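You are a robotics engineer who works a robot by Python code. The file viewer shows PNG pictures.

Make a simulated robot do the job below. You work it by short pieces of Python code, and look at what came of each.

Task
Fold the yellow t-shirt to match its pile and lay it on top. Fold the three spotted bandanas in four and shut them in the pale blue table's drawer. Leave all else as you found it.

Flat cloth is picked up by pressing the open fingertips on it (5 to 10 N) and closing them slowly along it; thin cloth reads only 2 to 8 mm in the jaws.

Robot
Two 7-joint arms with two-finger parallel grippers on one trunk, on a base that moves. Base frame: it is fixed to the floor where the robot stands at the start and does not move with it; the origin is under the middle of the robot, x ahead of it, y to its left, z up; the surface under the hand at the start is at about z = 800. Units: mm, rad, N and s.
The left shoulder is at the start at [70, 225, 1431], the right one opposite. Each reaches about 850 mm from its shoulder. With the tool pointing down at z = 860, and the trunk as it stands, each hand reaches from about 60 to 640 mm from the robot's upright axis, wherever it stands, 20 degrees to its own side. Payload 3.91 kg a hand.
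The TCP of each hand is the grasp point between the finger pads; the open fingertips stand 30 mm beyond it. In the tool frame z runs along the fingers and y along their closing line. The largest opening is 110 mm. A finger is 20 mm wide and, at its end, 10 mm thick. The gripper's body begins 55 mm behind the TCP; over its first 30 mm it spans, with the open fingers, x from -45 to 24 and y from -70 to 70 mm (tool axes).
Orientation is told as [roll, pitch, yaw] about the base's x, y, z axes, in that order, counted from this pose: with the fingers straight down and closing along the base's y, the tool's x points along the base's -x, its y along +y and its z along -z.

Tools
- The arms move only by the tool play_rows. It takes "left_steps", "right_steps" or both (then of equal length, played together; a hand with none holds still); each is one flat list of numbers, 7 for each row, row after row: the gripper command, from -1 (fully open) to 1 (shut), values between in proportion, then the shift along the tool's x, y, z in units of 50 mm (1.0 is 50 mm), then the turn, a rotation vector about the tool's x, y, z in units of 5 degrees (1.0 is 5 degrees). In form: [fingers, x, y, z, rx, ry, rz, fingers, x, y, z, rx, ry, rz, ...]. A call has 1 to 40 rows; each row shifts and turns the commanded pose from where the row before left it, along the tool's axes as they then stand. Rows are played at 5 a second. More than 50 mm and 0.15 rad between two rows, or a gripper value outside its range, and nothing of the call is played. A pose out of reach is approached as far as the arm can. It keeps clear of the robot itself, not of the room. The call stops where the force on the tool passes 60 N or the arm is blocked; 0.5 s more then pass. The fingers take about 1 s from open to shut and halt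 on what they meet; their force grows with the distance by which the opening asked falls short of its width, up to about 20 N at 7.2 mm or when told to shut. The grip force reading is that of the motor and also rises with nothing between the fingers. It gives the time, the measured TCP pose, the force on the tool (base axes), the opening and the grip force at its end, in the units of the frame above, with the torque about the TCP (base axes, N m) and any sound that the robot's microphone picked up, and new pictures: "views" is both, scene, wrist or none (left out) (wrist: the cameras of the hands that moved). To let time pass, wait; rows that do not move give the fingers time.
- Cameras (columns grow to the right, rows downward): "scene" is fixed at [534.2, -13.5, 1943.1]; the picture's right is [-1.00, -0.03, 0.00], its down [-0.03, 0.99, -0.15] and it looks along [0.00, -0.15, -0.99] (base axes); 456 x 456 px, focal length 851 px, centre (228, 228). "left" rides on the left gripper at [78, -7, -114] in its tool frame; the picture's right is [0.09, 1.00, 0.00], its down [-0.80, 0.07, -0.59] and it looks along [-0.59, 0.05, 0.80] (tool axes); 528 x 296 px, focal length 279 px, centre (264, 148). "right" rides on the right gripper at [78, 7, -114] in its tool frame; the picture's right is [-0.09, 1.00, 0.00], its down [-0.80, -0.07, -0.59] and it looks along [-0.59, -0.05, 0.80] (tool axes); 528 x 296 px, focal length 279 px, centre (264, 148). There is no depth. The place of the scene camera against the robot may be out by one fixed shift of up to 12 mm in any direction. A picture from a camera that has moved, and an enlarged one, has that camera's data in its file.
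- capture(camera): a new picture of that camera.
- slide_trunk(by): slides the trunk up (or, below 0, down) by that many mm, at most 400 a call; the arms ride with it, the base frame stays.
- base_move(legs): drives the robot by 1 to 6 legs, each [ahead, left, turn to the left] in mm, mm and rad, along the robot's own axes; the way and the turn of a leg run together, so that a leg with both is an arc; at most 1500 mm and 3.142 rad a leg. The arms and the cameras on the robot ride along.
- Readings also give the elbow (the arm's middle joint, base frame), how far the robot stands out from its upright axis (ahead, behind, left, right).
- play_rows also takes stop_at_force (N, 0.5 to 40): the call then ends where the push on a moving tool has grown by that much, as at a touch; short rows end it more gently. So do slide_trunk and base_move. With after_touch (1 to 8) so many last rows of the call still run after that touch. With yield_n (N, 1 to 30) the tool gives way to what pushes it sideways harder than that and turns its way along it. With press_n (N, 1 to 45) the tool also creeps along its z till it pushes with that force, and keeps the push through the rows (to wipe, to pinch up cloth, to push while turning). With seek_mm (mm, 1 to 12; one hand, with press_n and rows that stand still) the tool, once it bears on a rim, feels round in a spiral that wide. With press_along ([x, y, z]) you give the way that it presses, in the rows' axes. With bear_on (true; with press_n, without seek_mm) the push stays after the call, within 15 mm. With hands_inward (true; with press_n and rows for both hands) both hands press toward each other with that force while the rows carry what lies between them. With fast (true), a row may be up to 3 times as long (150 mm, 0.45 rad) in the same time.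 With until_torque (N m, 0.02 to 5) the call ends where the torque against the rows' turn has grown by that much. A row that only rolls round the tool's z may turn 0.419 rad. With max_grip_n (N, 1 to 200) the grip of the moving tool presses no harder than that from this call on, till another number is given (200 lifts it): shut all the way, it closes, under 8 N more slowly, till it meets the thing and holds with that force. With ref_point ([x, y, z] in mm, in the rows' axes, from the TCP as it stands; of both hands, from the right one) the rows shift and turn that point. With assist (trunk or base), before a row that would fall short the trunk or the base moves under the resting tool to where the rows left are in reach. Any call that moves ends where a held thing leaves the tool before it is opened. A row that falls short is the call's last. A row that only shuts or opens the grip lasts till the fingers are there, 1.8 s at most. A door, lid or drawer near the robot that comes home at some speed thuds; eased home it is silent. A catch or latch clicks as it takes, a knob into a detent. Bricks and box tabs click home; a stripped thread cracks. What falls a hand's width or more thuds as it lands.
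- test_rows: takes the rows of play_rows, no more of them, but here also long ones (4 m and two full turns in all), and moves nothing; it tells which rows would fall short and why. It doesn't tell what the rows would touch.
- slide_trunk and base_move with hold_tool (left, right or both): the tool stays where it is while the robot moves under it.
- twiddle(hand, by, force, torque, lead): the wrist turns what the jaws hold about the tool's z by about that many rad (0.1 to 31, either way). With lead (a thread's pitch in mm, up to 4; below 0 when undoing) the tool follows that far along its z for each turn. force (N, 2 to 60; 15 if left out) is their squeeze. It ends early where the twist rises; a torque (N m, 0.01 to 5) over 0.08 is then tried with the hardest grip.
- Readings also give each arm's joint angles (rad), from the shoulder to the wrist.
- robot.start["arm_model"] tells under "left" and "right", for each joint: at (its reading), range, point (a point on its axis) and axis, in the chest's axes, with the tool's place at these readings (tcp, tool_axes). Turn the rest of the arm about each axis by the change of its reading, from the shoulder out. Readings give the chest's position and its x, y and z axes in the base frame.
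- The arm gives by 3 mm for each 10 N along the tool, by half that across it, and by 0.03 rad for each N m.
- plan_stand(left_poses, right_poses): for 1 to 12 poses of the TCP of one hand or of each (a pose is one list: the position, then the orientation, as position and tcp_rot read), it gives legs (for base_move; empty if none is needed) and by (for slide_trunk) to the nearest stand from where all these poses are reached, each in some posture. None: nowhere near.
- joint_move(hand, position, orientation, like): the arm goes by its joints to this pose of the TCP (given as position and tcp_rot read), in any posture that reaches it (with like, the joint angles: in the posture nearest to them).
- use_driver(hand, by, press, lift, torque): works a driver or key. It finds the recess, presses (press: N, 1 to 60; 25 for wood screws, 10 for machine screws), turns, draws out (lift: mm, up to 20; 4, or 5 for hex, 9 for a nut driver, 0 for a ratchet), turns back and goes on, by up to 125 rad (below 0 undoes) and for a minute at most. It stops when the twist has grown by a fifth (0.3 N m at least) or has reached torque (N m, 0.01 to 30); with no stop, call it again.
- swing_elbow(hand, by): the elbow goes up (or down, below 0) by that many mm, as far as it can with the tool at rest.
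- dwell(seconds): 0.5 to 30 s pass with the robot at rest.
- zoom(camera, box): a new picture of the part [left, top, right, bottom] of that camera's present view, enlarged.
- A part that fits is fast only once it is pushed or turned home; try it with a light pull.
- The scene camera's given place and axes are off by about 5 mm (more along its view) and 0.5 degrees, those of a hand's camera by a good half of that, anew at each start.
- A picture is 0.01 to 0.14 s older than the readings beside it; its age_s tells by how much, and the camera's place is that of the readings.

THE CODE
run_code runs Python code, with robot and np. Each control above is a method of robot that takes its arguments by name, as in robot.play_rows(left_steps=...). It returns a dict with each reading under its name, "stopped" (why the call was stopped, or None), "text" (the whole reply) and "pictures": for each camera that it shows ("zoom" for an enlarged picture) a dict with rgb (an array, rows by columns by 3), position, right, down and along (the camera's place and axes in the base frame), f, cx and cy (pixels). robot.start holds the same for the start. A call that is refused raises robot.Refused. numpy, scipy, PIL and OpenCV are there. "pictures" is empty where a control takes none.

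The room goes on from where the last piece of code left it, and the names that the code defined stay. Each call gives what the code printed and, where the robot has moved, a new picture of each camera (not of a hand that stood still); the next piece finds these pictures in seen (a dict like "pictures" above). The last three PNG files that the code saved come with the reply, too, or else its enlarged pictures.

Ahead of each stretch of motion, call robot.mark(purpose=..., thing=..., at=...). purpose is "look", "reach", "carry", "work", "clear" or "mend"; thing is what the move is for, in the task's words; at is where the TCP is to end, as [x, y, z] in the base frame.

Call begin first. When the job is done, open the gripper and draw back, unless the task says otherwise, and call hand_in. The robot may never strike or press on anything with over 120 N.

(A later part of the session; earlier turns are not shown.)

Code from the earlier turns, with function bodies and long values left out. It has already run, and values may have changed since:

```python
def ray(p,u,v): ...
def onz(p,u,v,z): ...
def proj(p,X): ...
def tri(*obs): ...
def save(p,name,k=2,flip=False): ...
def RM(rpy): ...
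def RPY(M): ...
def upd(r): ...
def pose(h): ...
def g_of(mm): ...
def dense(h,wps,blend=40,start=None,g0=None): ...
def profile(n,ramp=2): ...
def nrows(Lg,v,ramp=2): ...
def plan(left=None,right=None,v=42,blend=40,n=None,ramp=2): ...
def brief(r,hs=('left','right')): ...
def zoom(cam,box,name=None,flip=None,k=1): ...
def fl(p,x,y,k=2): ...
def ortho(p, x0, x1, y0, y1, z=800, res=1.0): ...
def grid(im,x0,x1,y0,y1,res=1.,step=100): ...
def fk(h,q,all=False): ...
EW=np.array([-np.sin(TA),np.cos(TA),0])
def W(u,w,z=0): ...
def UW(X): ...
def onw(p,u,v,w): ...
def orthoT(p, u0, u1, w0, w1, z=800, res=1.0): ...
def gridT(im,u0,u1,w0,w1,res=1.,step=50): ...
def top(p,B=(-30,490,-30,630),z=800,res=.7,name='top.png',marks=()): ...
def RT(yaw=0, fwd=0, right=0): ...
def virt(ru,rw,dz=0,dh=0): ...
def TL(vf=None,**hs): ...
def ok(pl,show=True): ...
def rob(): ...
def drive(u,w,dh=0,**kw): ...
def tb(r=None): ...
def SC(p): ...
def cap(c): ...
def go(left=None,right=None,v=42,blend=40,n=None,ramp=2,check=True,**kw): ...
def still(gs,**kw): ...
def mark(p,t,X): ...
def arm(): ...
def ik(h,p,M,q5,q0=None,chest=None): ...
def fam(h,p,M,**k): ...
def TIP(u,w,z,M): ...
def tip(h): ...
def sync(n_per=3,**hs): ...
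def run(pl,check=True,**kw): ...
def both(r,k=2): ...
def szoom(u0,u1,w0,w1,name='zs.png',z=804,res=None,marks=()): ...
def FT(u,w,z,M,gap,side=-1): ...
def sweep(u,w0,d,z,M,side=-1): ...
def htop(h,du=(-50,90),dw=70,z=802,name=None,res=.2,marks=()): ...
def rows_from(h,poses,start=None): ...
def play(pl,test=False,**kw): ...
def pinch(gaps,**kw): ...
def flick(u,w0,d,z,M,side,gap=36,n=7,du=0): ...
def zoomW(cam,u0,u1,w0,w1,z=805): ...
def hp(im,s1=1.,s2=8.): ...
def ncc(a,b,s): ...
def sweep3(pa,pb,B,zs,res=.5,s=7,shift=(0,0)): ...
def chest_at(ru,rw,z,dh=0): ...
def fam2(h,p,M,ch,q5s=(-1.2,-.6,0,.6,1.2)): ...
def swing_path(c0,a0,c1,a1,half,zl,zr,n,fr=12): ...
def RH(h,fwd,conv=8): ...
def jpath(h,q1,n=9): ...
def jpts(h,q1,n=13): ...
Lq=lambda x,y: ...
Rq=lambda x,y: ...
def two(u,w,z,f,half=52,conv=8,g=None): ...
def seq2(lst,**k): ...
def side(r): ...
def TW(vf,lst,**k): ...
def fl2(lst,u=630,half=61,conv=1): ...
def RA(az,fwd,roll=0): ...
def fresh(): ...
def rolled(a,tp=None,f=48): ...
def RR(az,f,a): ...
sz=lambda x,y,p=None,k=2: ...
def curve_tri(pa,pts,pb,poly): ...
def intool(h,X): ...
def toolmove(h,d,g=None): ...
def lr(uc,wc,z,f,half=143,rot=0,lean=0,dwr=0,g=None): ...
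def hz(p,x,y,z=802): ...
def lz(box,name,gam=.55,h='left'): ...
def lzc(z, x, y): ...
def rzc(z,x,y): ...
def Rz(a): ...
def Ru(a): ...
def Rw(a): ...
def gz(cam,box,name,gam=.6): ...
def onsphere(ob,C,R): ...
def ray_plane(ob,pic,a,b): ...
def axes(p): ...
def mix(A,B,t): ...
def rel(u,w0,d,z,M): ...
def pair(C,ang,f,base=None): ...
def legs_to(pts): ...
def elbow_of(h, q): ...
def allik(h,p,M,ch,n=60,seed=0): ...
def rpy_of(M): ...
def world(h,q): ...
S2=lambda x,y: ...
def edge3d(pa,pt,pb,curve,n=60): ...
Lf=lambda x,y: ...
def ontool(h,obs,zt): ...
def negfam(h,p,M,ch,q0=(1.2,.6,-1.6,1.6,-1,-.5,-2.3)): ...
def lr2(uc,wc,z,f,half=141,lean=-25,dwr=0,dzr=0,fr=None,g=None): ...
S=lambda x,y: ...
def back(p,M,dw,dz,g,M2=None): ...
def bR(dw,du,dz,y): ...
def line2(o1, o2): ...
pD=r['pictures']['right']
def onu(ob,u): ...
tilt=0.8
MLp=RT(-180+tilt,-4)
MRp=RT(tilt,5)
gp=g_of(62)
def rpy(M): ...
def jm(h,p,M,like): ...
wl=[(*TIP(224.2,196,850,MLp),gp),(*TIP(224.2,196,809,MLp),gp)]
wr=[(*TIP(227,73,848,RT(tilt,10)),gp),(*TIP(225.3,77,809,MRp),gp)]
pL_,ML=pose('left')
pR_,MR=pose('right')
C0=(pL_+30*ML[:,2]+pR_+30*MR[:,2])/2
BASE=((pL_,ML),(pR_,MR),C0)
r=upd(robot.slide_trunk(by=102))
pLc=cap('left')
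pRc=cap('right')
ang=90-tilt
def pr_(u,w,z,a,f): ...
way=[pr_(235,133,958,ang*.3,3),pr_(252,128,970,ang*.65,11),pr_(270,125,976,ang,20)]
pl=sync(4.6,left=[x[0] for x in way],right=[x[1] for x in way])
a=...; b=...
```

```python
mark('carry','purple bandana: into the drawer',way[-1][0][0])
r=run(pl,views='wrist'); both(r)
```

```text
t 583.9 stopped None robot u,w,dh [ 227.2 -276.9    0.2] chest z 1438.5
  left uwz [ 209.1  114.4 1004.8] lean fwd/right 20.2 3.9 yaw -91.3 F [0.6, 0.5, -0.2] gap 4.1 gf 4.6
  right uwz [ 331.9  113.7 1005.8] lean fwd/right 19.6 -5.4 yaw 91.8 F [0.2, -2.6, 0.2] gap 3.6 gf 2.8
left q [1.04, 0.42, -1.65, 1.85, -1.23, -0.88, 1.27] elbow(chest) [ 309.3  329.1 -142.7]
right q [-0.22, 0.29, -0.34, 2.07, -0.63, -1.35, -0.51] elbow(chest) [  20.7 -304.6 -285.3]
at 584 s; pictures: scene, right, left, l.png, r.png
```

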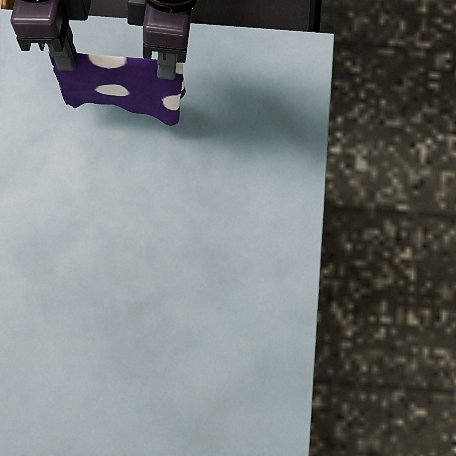

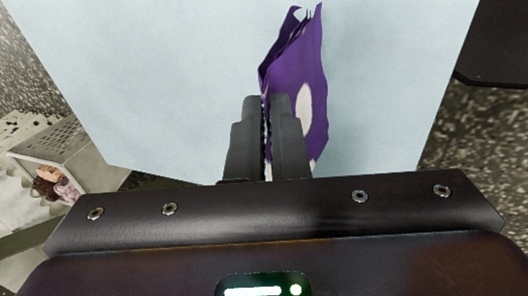

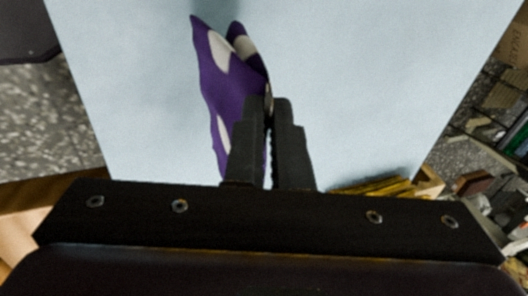

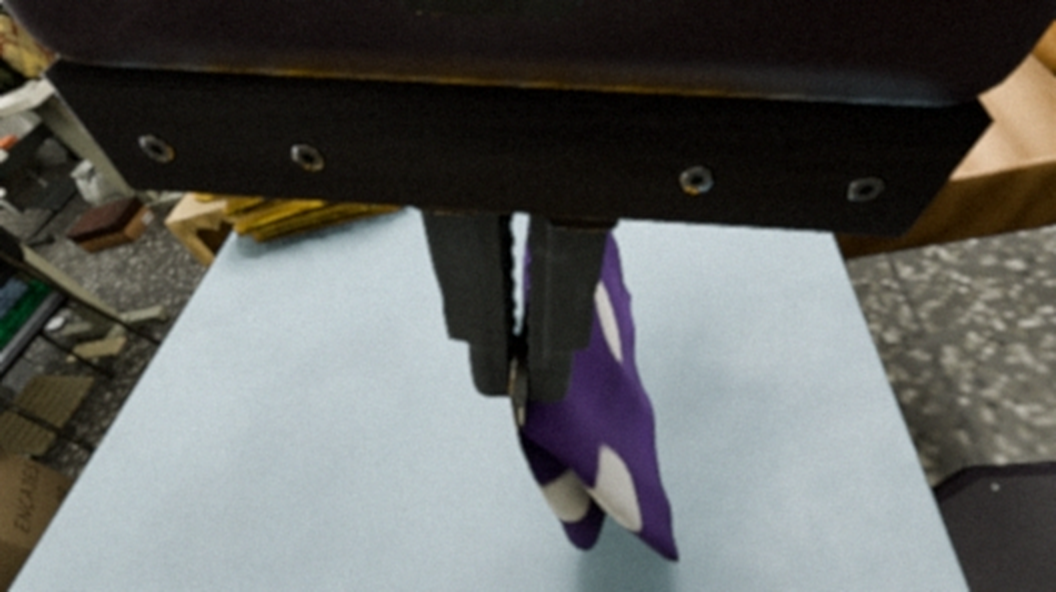

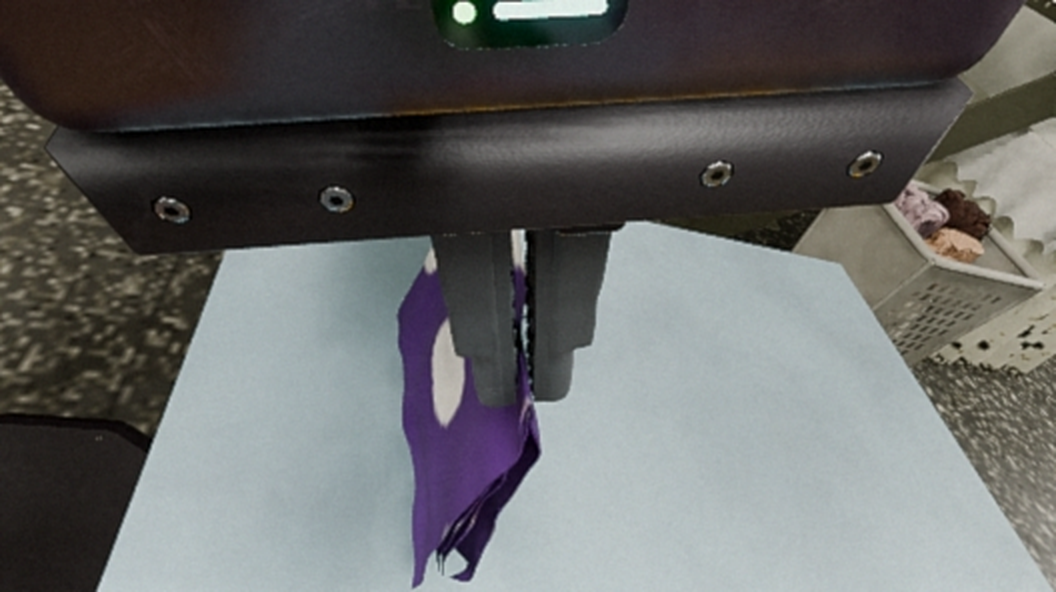

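```python
mark('carry','purple bandana: into the drawer',W(738,-130,1005))
r=drive(540,-470)
pLc=cap('left'); pRc=cap('right'); save(pLc,'l.png',2,True); save(pRc,'r.png',2,True)
top(pLc,B=(300,1700,-1000,200),z=0,res=1.6,name='top.png')
```

```text
t 587.0 stopped None robot u,w,dh [ 536.  -464.6    0.1] chest z 1438.5
  left uwz [ 521.1  -79.9 1004.4] lean fwd/right 20.2 3.9 yaw -91.3 F [0.7, 0.2, -0.6] gap 4.1 gf 4.4
  right uwz [ 643.9  -80.9 1005.8] lean fwd/right 19.6 -5.4 yaw 91.8 F [-0.4, 1.1, -2.2] gap 3.6 gf 2.3
at 587 s; pictures: scene, right, left, l.png, r.png, top.png
```

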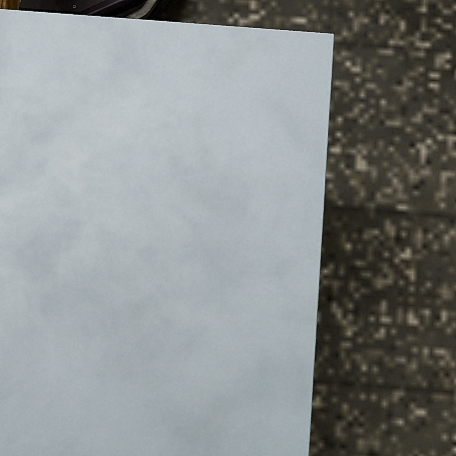

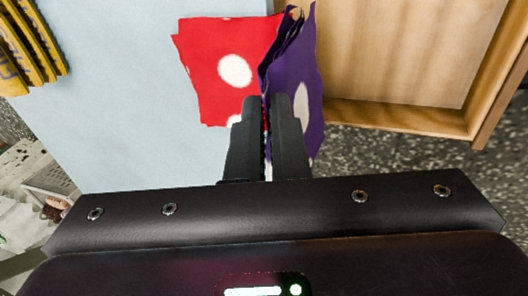

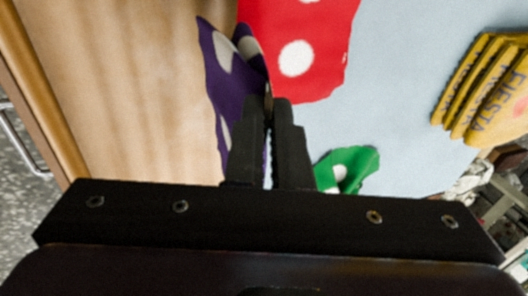

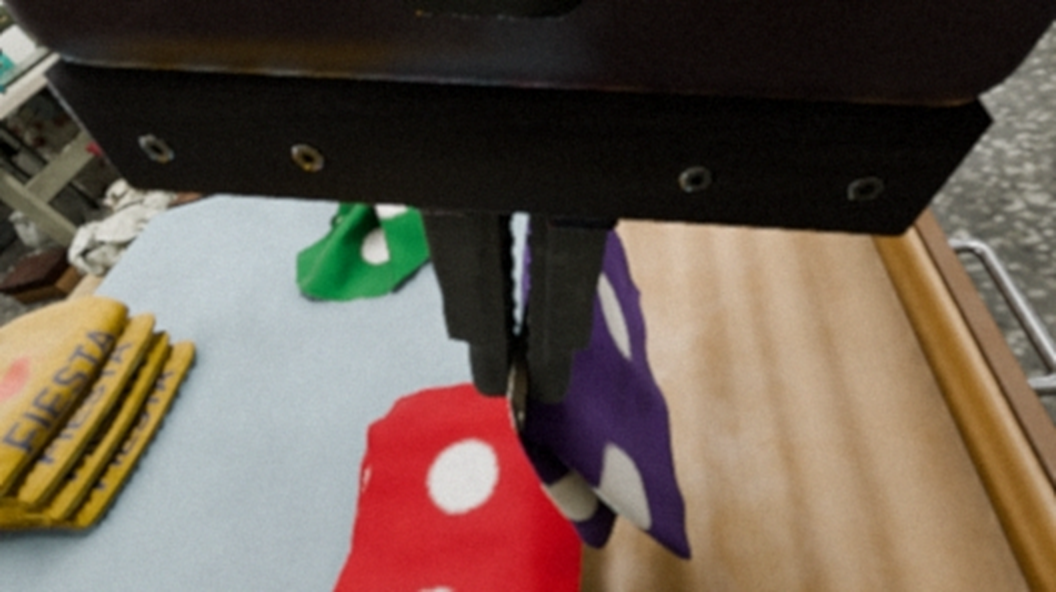

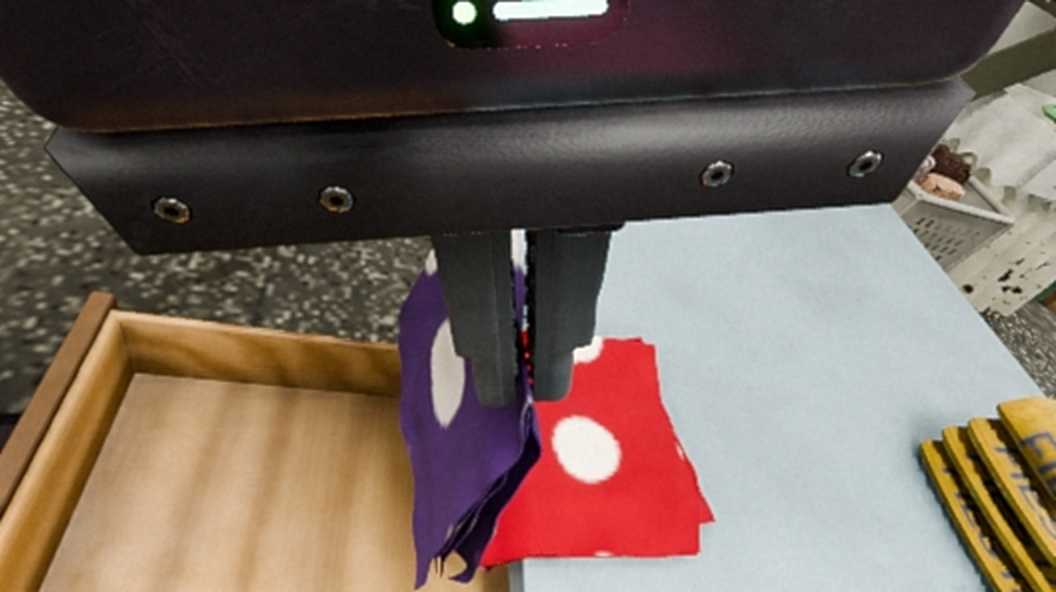

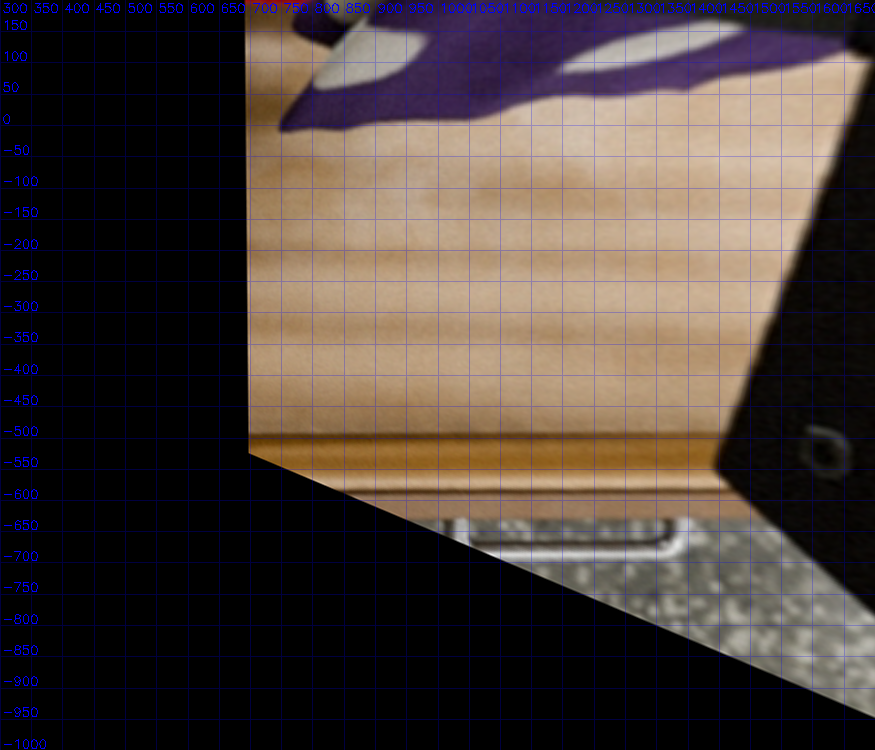

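```python
for nm,a,b in [('floor corner',(243,359),(134,373)),('top corner',(232,303),(117,313)),('panel',(191,287),(93,292))]:
    X,e=tri(fl(pD,*a),fl(pRc,*b)); print(nm,UW(X).round(1),np.round(e,1))
r=drive(755,-505)
r=upd(robot.slide_trunk(by=-115)); tb(r)
pLc=cap('left'); pRc=cap('right'); save(pLc,'l.png',2,True); save(pRc,'r.png',2,True)
print(tip('left'),tip('right'))
```

```text
floor corner [ 496.5 -251.7  721.6] [0.1 0.1]
top corner [ 486.6 -257.1  772. ] [1. 1.]
panel [ 466.7 -278.3  766.9] [0.6 0.6]
t 591.5 stopped None robot u,w,dh [ 747.8 -504.3    0.2] chest z 1438.5
  left uwz [ 733.5 -119.2 1004.2] lean fwd/right 20.2 3.8 yaw -91.1 F [0.5, -0.5, 0.4] gap 4.1 gf 4.2
  right uwz [ 856.4 -120.2 1005.4] lean fwd/right 19.6 -5.5 yaw 92.0 F [-1.5, 0.2, -0.6] gap 3.6 gf 2.7
t 593.6 stopped None robot u,w,dh [ 747.7 -504.3    0.2] chest z 1323.6
  left uwz [ 732.9 -119.1  889.8] lean fwd/right 20.3 3.8 yaw -91.1 F [0.7, 0.7, 0.7] gap 4.1 gf 4.2
  right uwz [ 855.2 -120.3  890.9] lean fwd/right 19.6 -5.4 yaw 92.0 F [-0.7, -0.8, -0.9] gap 3.6 gf 2.7
[ 734.7 -108.7  861.7] [ 852.5 -110.3  862.8]
at 594 s; pictures: scene, right, left, l.png, r.png
```

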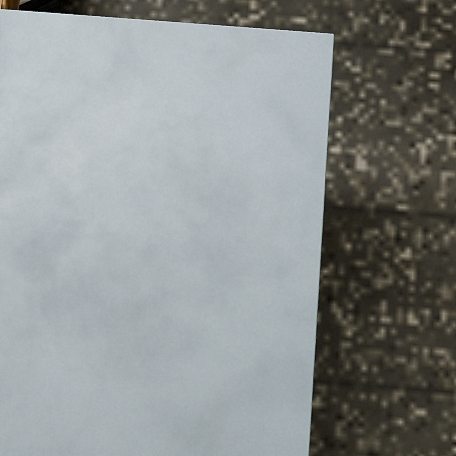

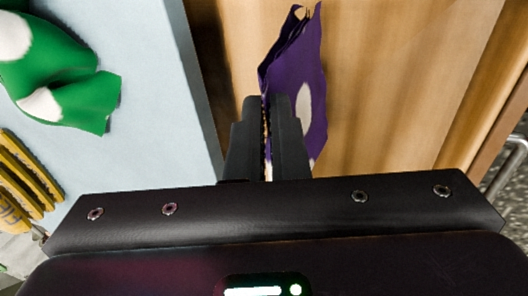

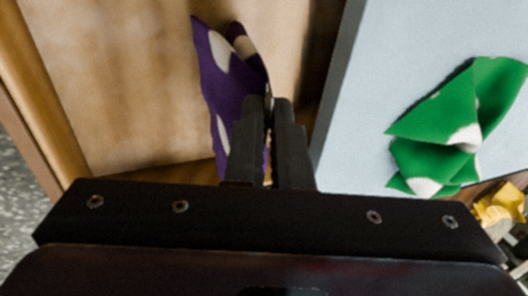

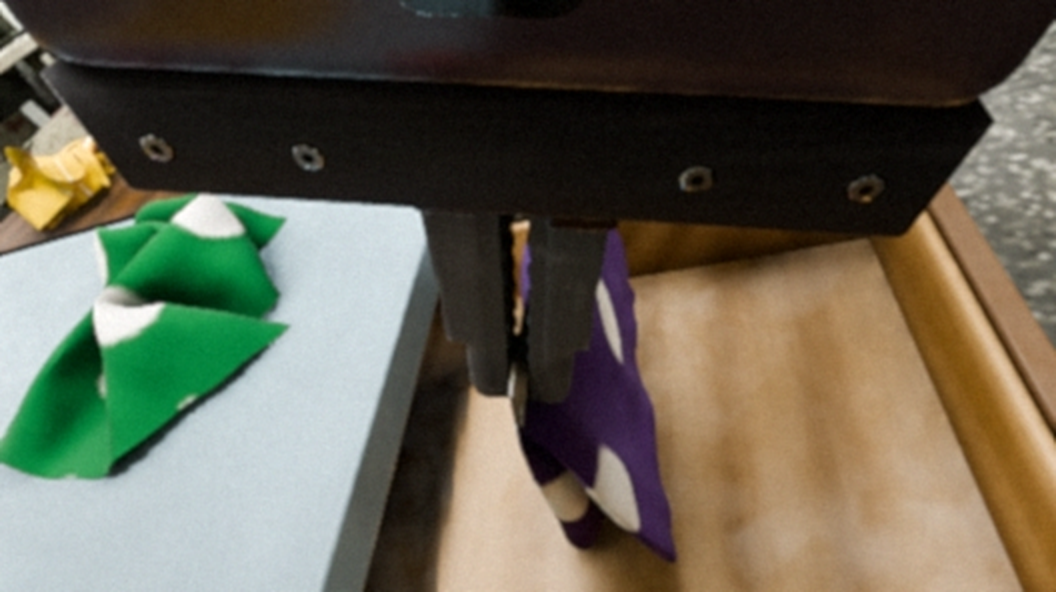

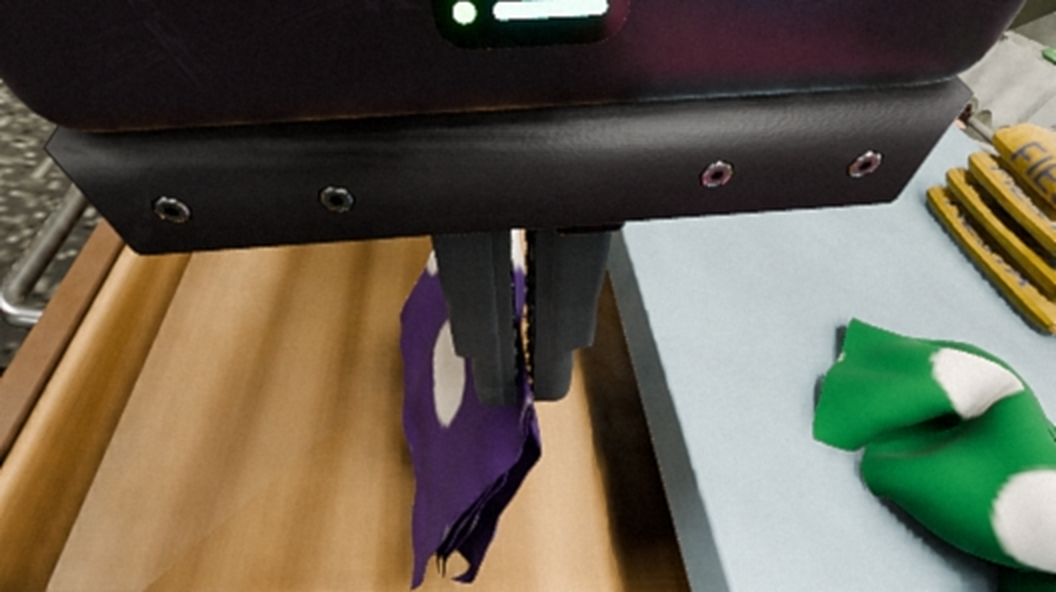

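```python
pG1,pG2=pLc,pRc
print(UW(pLc['position']).round(),UW(pRc['position']).round())
for z in (700,706,712,720):
    print(z,'L',[hz(pLc,*q,z).round(1)[:2] for q in [(872,238),(1025,590),(640,276)]],'R',[hz(pRc,*q,z).round(1)[:2] for q in [(190,255),(47,590)]])
print('top L',[hz(pLc,*q,767).round(1)[:2] for q in [(925,212),(1054,432),(947,186)]],'R',[hz(pRc,*q,767).round(1)[:2] for q in [(124,252),(2,468),(104,222)]])
print('edge L',[hz(pLc,*q,800.3).round(1)[:2] for q in [(425,262),(322,588)]],'R',[hz(pRc,*q,800.3).round(1)[:2] for q in [(625,235),(728,588)]])
for z in (722,730): print('hem',z,[hz(pLc,*q,z).round(1)[:2] for q in [(676,560),(583,549)]],[hz(pRc,*q,z).round(1)[:2] for q in [(413,588),(470,582),(402,320)]])
```

```text
[ 647. -164.  989.] [ 943. -162.  989.]
700 L [array([ 914. , -259.4]), array([ 717.2, -259.1]), array([ 914.2, -116.8])] R [array([ 678.9, -259.7]), array([ 868.2, -256.6])]
706 L [array([ 908.4, -257.5]), array([ 715.8, -257.1]), array([ 908.7, -117.8])] R [array([ 684.4, -257.6]), array([ 869.7, -254.6])]
712 L [array([ 902.9, -255.5]), array([ 714.3, -255.1]), array([ 903.1, -118.8])] R [array([ 689.9, -255.6]), array([ 871.3, -252.7])]
720 L [array([ 895.5, -252.8]), array([ 712.4, -252.5]), array([ 895.7, -120.1])] R [array([ 697.2, -252.9]), array([ 873.4, -250. ])]
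top L [array([ 863. , -262.3]), array([ 750.1, -264.5]), array([ 877.6, -276. ])] R [array([ 744.8, -262.5]), array([ 848.4, -262.2]), array([ 728.1, -276.3])]
edge L [array([859.1, -13.2]), array([691.1,  -9.5])] R [array([697.9, -12.1]), array([893.1, -12.5])]
hem 722 [array([ 722.5, -129.9]), array([727.5, -87.5])] [array([ 872.9, -116.1]), array([870.3, -90.4]), array([ 724.1, -130.6])]
hem 730 [array([ 720.3, -131. ]), array([725.1, -89.8])] [array([ 875. , -117.4]), array([872.5, -92.5]), array([ 730.6, -131.5])]
at 594 s; pictures: none, as the robot has not moved
```

```python
pts=[(-70,858,20),(-34,852,20),(-52,838,20),(-78,821,20),(-108,796,20),(-138,765,19),(-164,740,18),(-184,726,18)]
way=[pr_(794,w,z,ang,f) for w,z,f in pts]
pl=sync(2.7,left=[x[0] for x in way],right=[x[1] for x in way]); ok(pl)
mark('carry','purple bandana: into the drawer',way[-1][0][0])
r=run(pl,views='wrist'); both(r)
```

```text
24 rows: every row is in reach
t 599.3 stopped None robot u,w,dh [ 747.7 -504.3    0.2] chest z 1323.6
  left uwz [ 733.3 -193.   753.6] lean fwd/right 18.2 3.9 yaw -90.9 F [1.4, 2.2, 0.4] gap 4.1 gf 3.7
  right uwz [ 855.3 -193.6  754.1] lean fwd/right 17.7 -5.4 yaw 91.7 F [-1.0, 1.8, -0.5] gap 3.6 gf 2.1
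left q [0.87, 0.37, -1.96, 1.65, -0.62, -0.94, 0.94] elbow(chest) [ 280.2  317.1 -190.1]
right q [-0.16, 0.6, -0.86, 1.81, -0.05, -0.99, -0.52] elbow(chest) [  39.2 -381.7 -254.3]
at 599 s; pictures: scene, right, left, l.png, r.png
```

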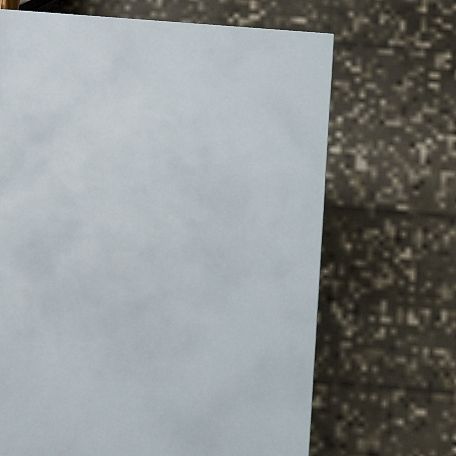

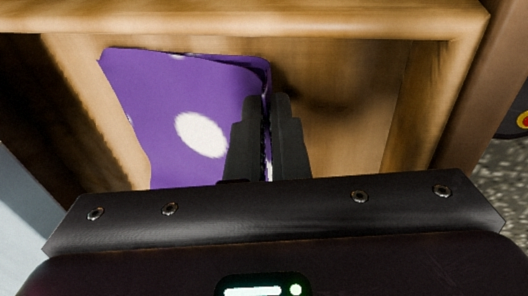

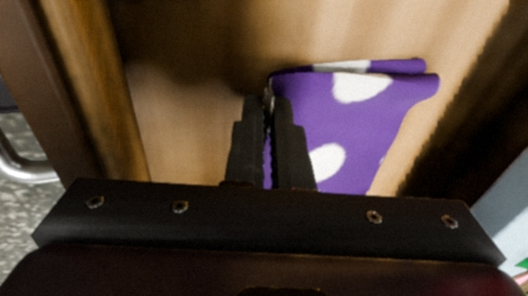

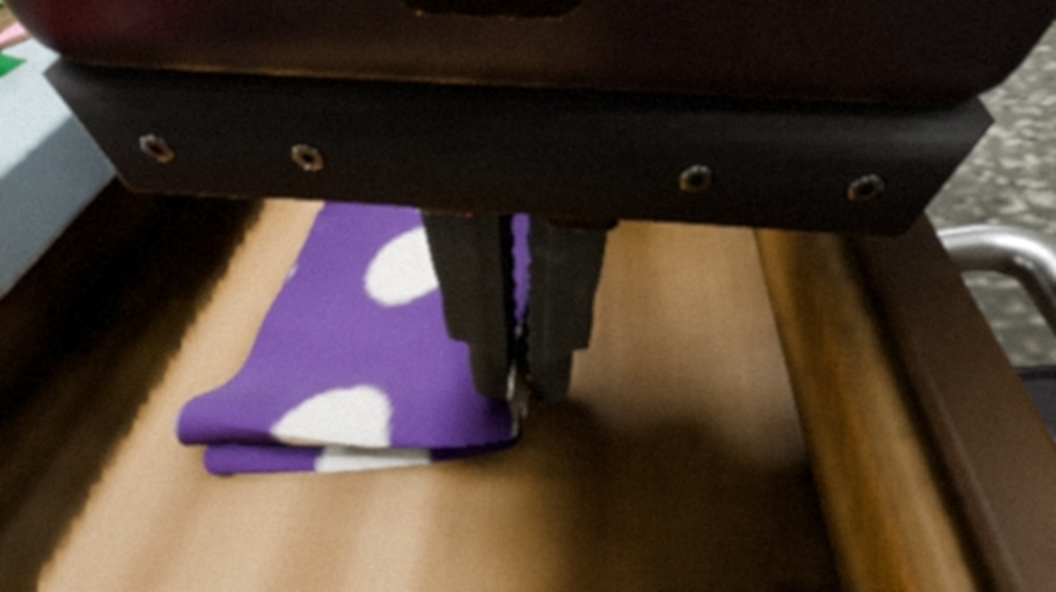

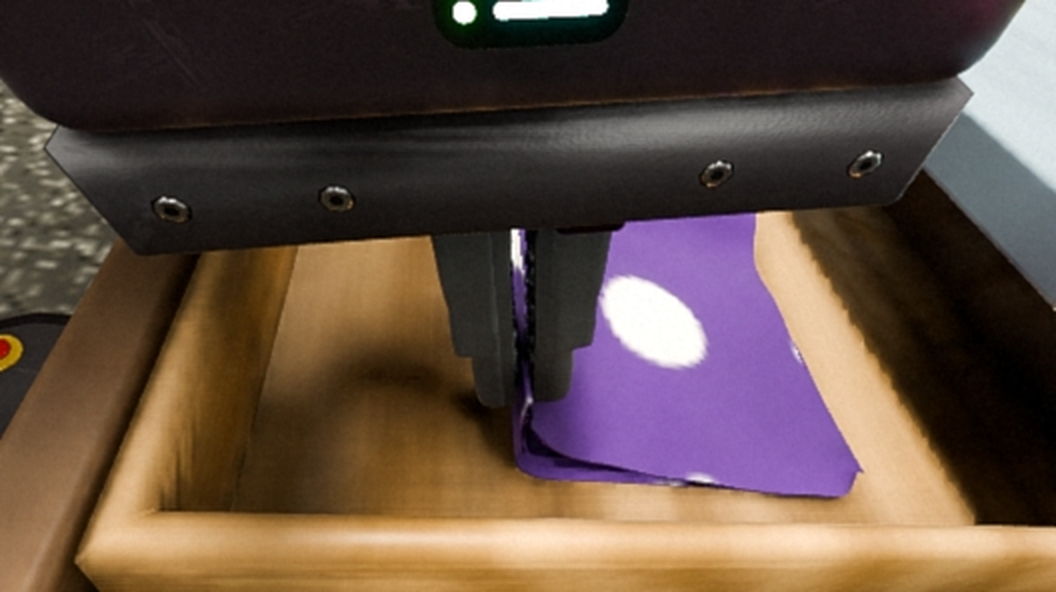

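```python
def letgo(steps,g0=22):
    out={}
    for h in ('left','right'):
        p,M=pose(h); g=g_of(g0)
        out[h]=[(p+dw*EW+np.array([0,0,dz]),M,g) for dw,dz in steps]
    return out
pl=letgo([(0,0),(0,0),(-1,1),(-6,3),(-13,7),(-20,14),(-25,26),(-27,46),(-26,72),(-23,98),(-20,114)])
mark('clear','purple bandana',pl['left'][-1][0])
r=run(pl,views='wrist'); both(r)
top(r['pictures']['left'],B=(660,940,-290,10),z=712,res=.4,name='top.png')
```

```text
t 603.0 stopped None robot u,w,dh [ 747.7 -504.3    0.2] chest z 1323.8
  left uwz [ 733.4 -212.6  867.4] lean fwd/right 18.2 3.9 yaw -90.9 F [0.6, 0.3, -0.6] gap 22.1 gf 0.1
  right uwz [ 854.9 -213.7  868. ] lean fwd/right 17.6 -5.3 yaw 91.7 F [0.8, -0.5, -2.0] gap 22.6 gf 0.1
left q [0.76, 0.42, -1.57, 1.96, -1.35, -1.12, 1.36] elbow(chest) [ 261.9  331.2 -202.4]
right q [-0.34, 0.64, -0.65, 2.21, -0.22, -1.26, -0.48] elbow(chest) [   0.  -394.5 -238.5]
at 603 s; pictures: scene, right, left, l.png, r.png, top.png
```

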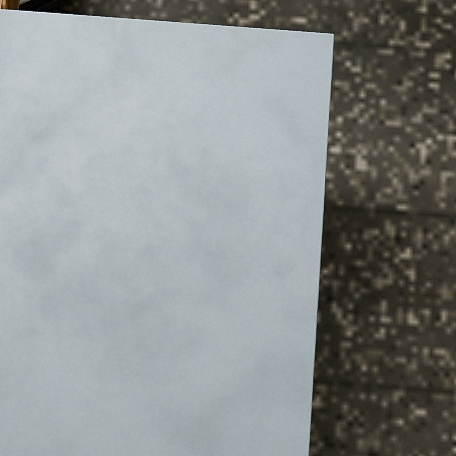

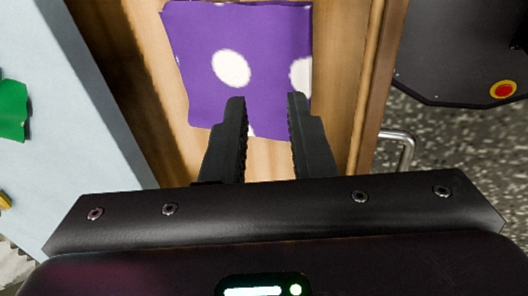

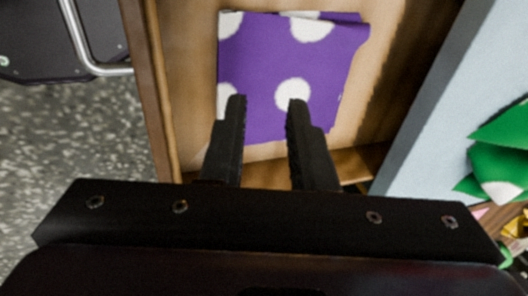

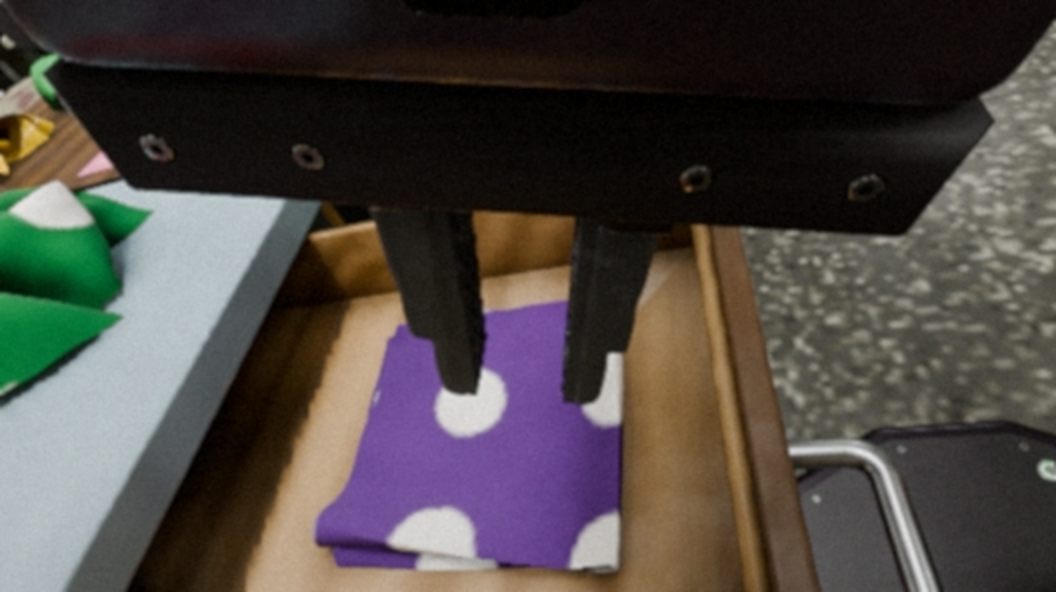

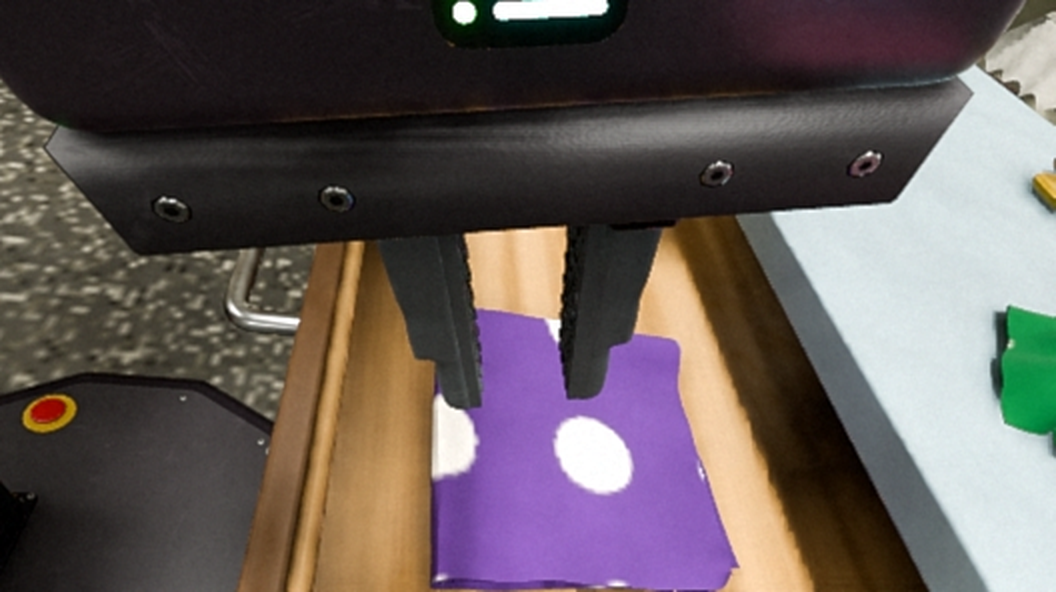

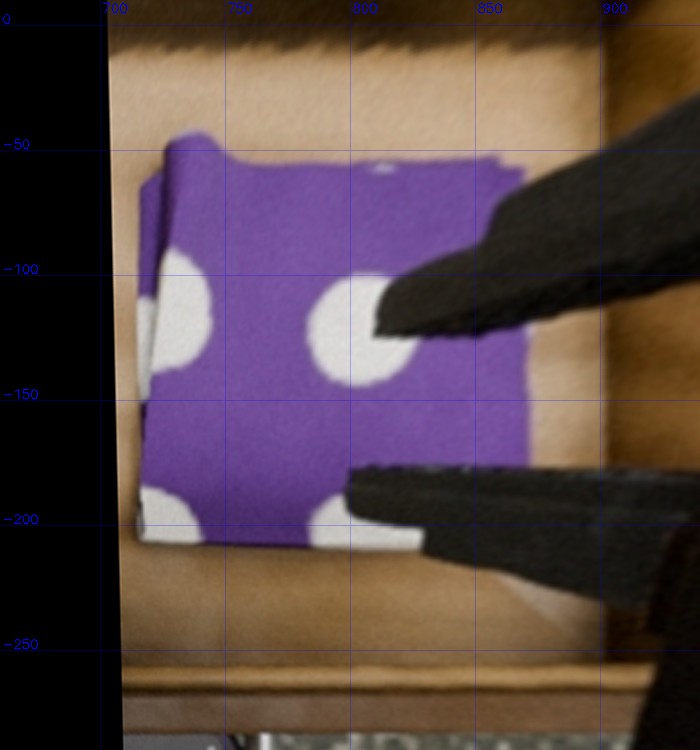

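```python
def two(uc,w,z,f,half=60,g=None,conv=5,dzl=0,dwl=0):
    return TIP(uc-half,w+dwl,z+dzl,RH('left',f,conv))+(g,),TIP(uc+half,w,z,RH('right',f,conv))+(g,)
a,b=two(558,-75,828,58,g=g_of(54))
mark('reach','red bandana',a[0])
r=drive(572,-512)
pl=plan(left=[a],right=[b],v=36); ok(pl)
pLc=cap('left'); pRc=cap('right'); save(pLc,'l.png',2,True); save(pRc,'r.png',2,True)
```

```text
t 605.0 stopped None robot u,w,dh [ 575.6 -513.3    0.2] chest z 1323.8
  left uwz [ 555.3 -221.2  867.8] lean fwd/right 18.2 3.9 yaw -91.0 F [0.0, -0.8, -0.6] gap 22.1 gf 0.1
  right uwz [ 677.2 -222.   868.3] lean fwd/right 17.6 -5.2 yaw 91.6 F [0.3, 1.7, -2.1] gap 22.6 gf 0.0
    9 rows: every row is in reach
at 605 s; pictures: scene, right, left, l.png, r.png
```

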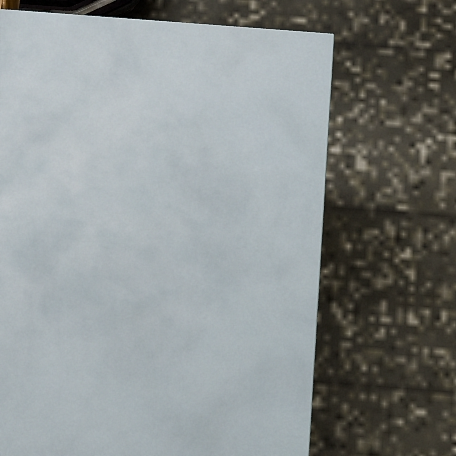

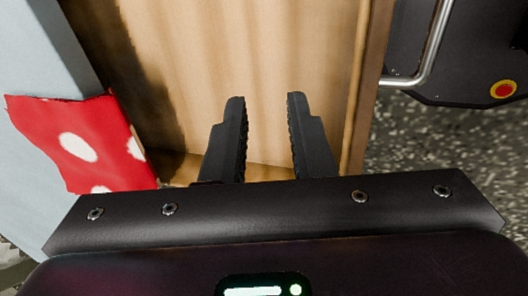

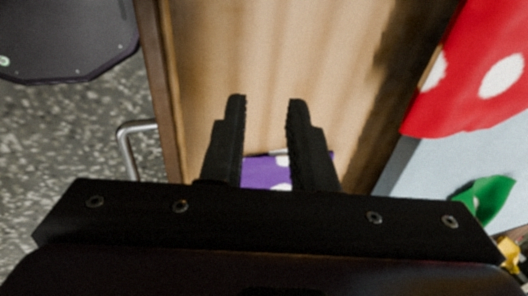

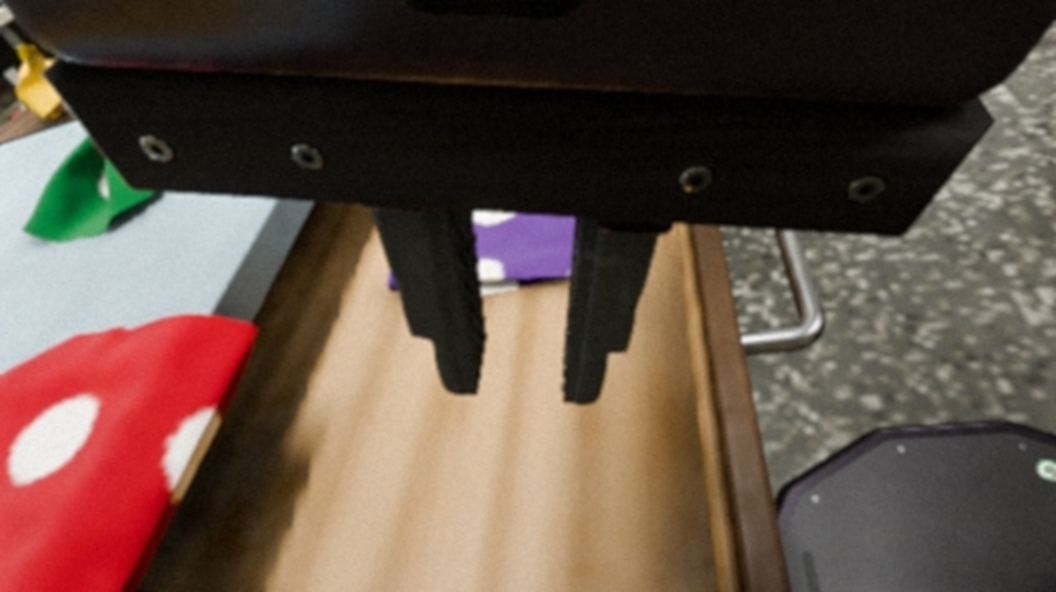

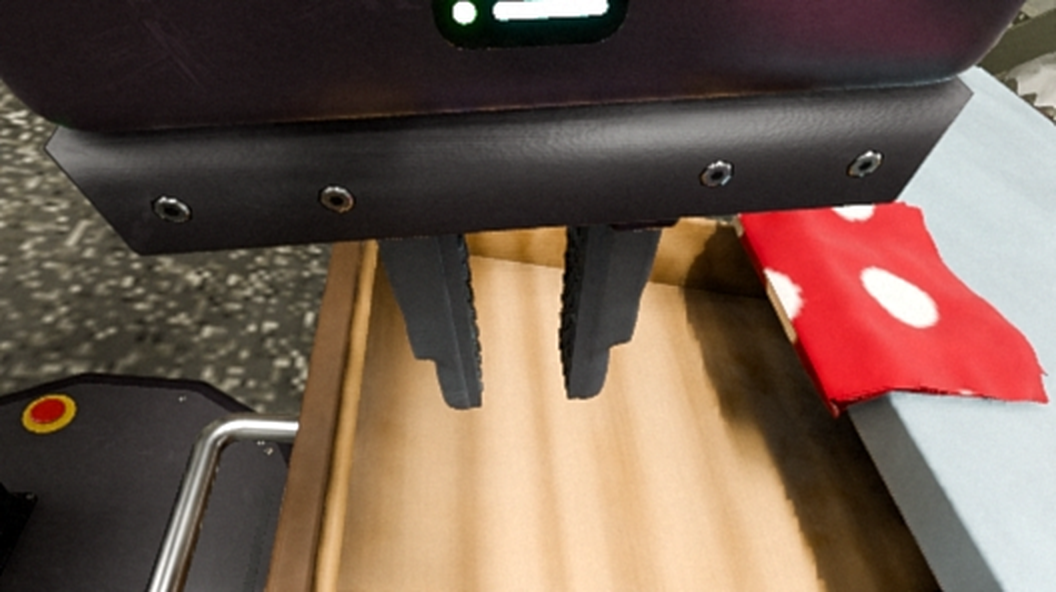

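```python
pA,pB=pLc,pRc
X,e=tri(fl(pA,257,326),fl(pB,836,415)); print('right corner',UW(X).round(1),np.round(e,1))
X,e=tri(fl(pA,218,412),fl(pB,794,330)); print('spot end',UW(X).round(1),np.round(e,1))
X,e=tri(fl(pA,174,500),fl(pB,765,275)); print('spot end2',UW(X).round(1),np.round(e,1))
r=run(pl,views='wrist'); both(r)
```

```text
right corner [640.8 -32.  784.9] [1.7 1.7]
spot end [588.4 -32.9 784.7] [0.5 0.5]
spot end2 [545.4 -32.4 783.9] [0.7 0.7]
t 610.3 stopped None robot u,w,dh [ 575.6 -513.3    0.2] chest z 1323.1
  left uwz [ 495.3 -100.4  844.4] lean fwd/right 57.7 9.4 yaw -94.3 F [1.2, -2.2, -0.8] gap 55.2 gf 0.1
  right uwz [ 621.6 -100.5  843.9] lean fwd/right 58.0 -9.9 yaw 94.5 F [-3.7, -1.8, -1.7] gap 54.5 gf 0.2
left q [0.5, 0.6, -1.83, 1.73, 1.1, -0.81, -0.76] elbow(chest) [ 186.9  379.2 -227.6]
right q [0.44, 0.51, -1.76, 1.68, 1.12, -0.8, -0.84] elbow(chest) [ 177.8 -355.1 -246.7]
at 610 s; pictures: scene, right, left, l.png, r.png
```

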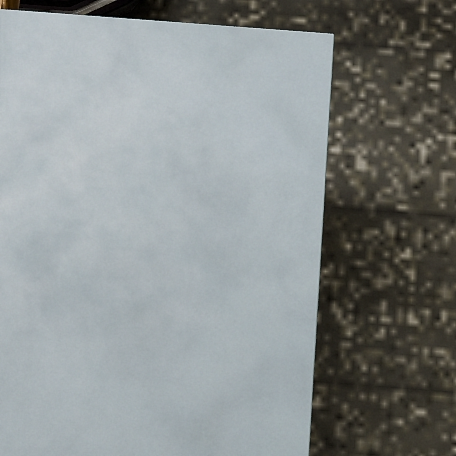

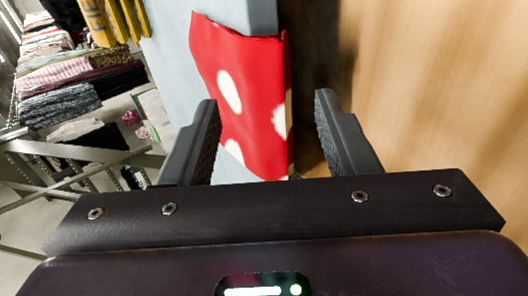

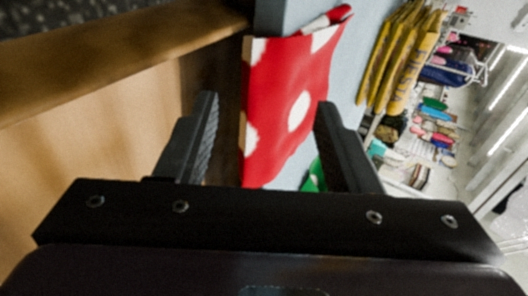

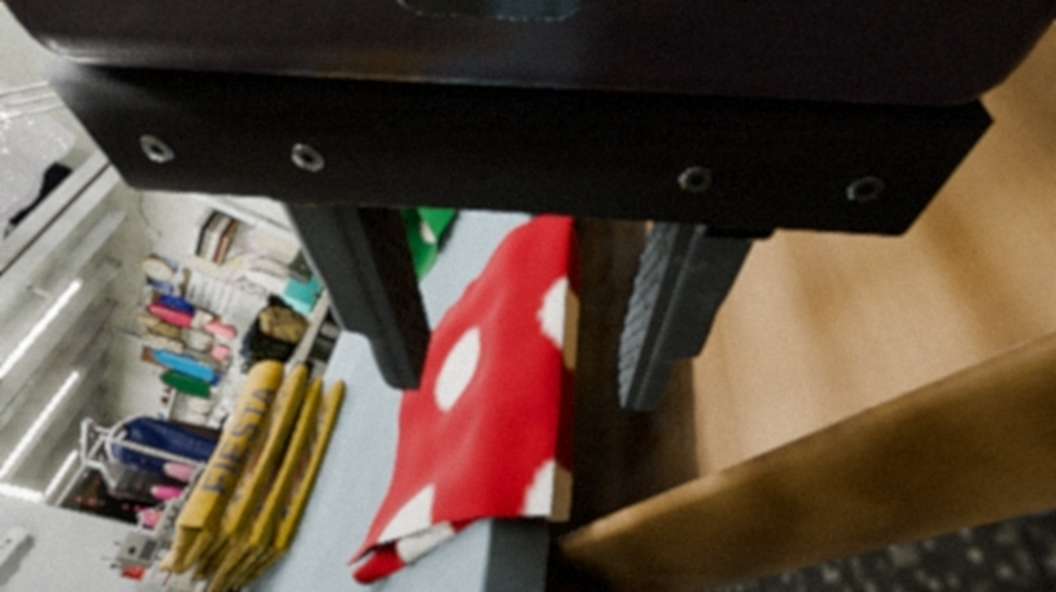

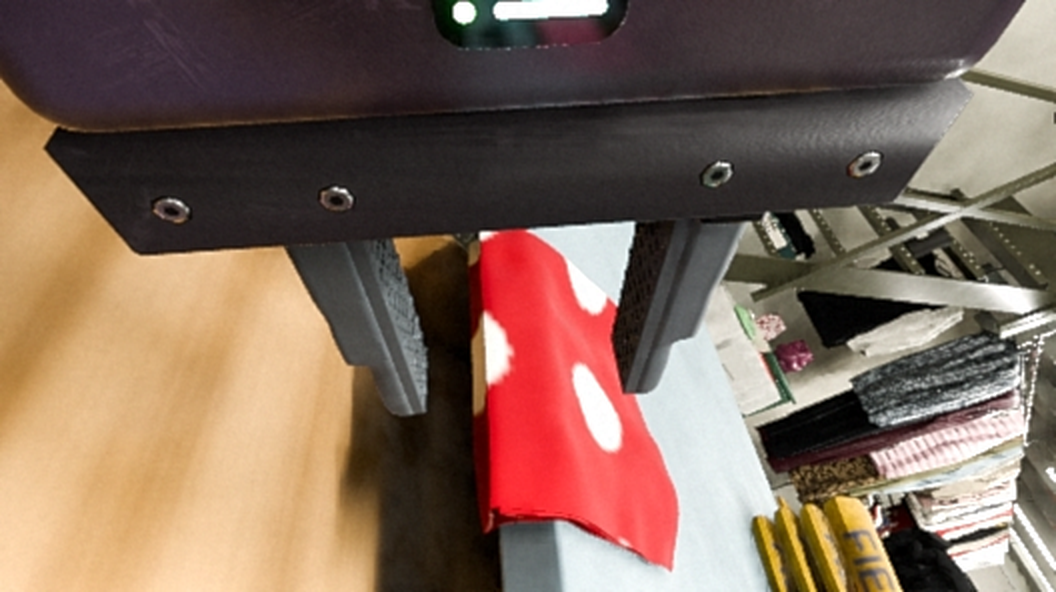

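```python
pLc=r['pictures']['left']; pRc=r['pictures']['right']
for nm,obs in [('right low',[fl(pRc,486,532),fl(pB,836,415),fl(pA,257,326)]),('spot a',[fl(pRc,475,415),fl(pB,794,338),fl(pLc,578,298)]),('spot b',[fl(pRc,472,335),fl(pLc,574,372),fl(pA,174,505)]),('left low',[fl(pLc,568,521),fl(pRc,468,240)]),('left up',[fl(pLc,550,519),fl(pRc,480,233)]),('left up pD',[fl(pLc,550,519),fl(pD,526,257)])]:
    X,e=tri(*obs); print(nm,UW(X).round(1),np.round(e,1))
print('edge',line2(fl(pRc,562,560),fl(pB,940,470)).round(1),line2(fl(pRc,502,560),fl(pB,876,470)).round(1))
print('left wall top',[hz(pLc,*q,767).round(1) for q in [(580,530),(1040,340)]])
gz('left',[200,0,330,110],'L.png',0.6); gz('right',[220,0,330,110],'R.png',0.6);
```

```text
right low [641.3 -31.7 783.8] [1.6 1.3 2.4]
spot a [589.5 -26.7 776.3] [2.2 2.  0.5]
spot b [547.3 -23.8 775. ] [1.9 0.8 1.6]
left low [482.2 -24.9 774.4] [1.6 1.6]
left up [481.  -24.3 782. ] [1.5 1.5]
left up pD [478.4 -30.5 786.8] [0.9 0.9]
edge [  3.  791.9] [-29.7 786.7]
left wall top [array([482.2, -19.6, 767. ]), array([ 482.5, -171.8,  767. ])]
at 610 s; pictures: L.png, R.png
```

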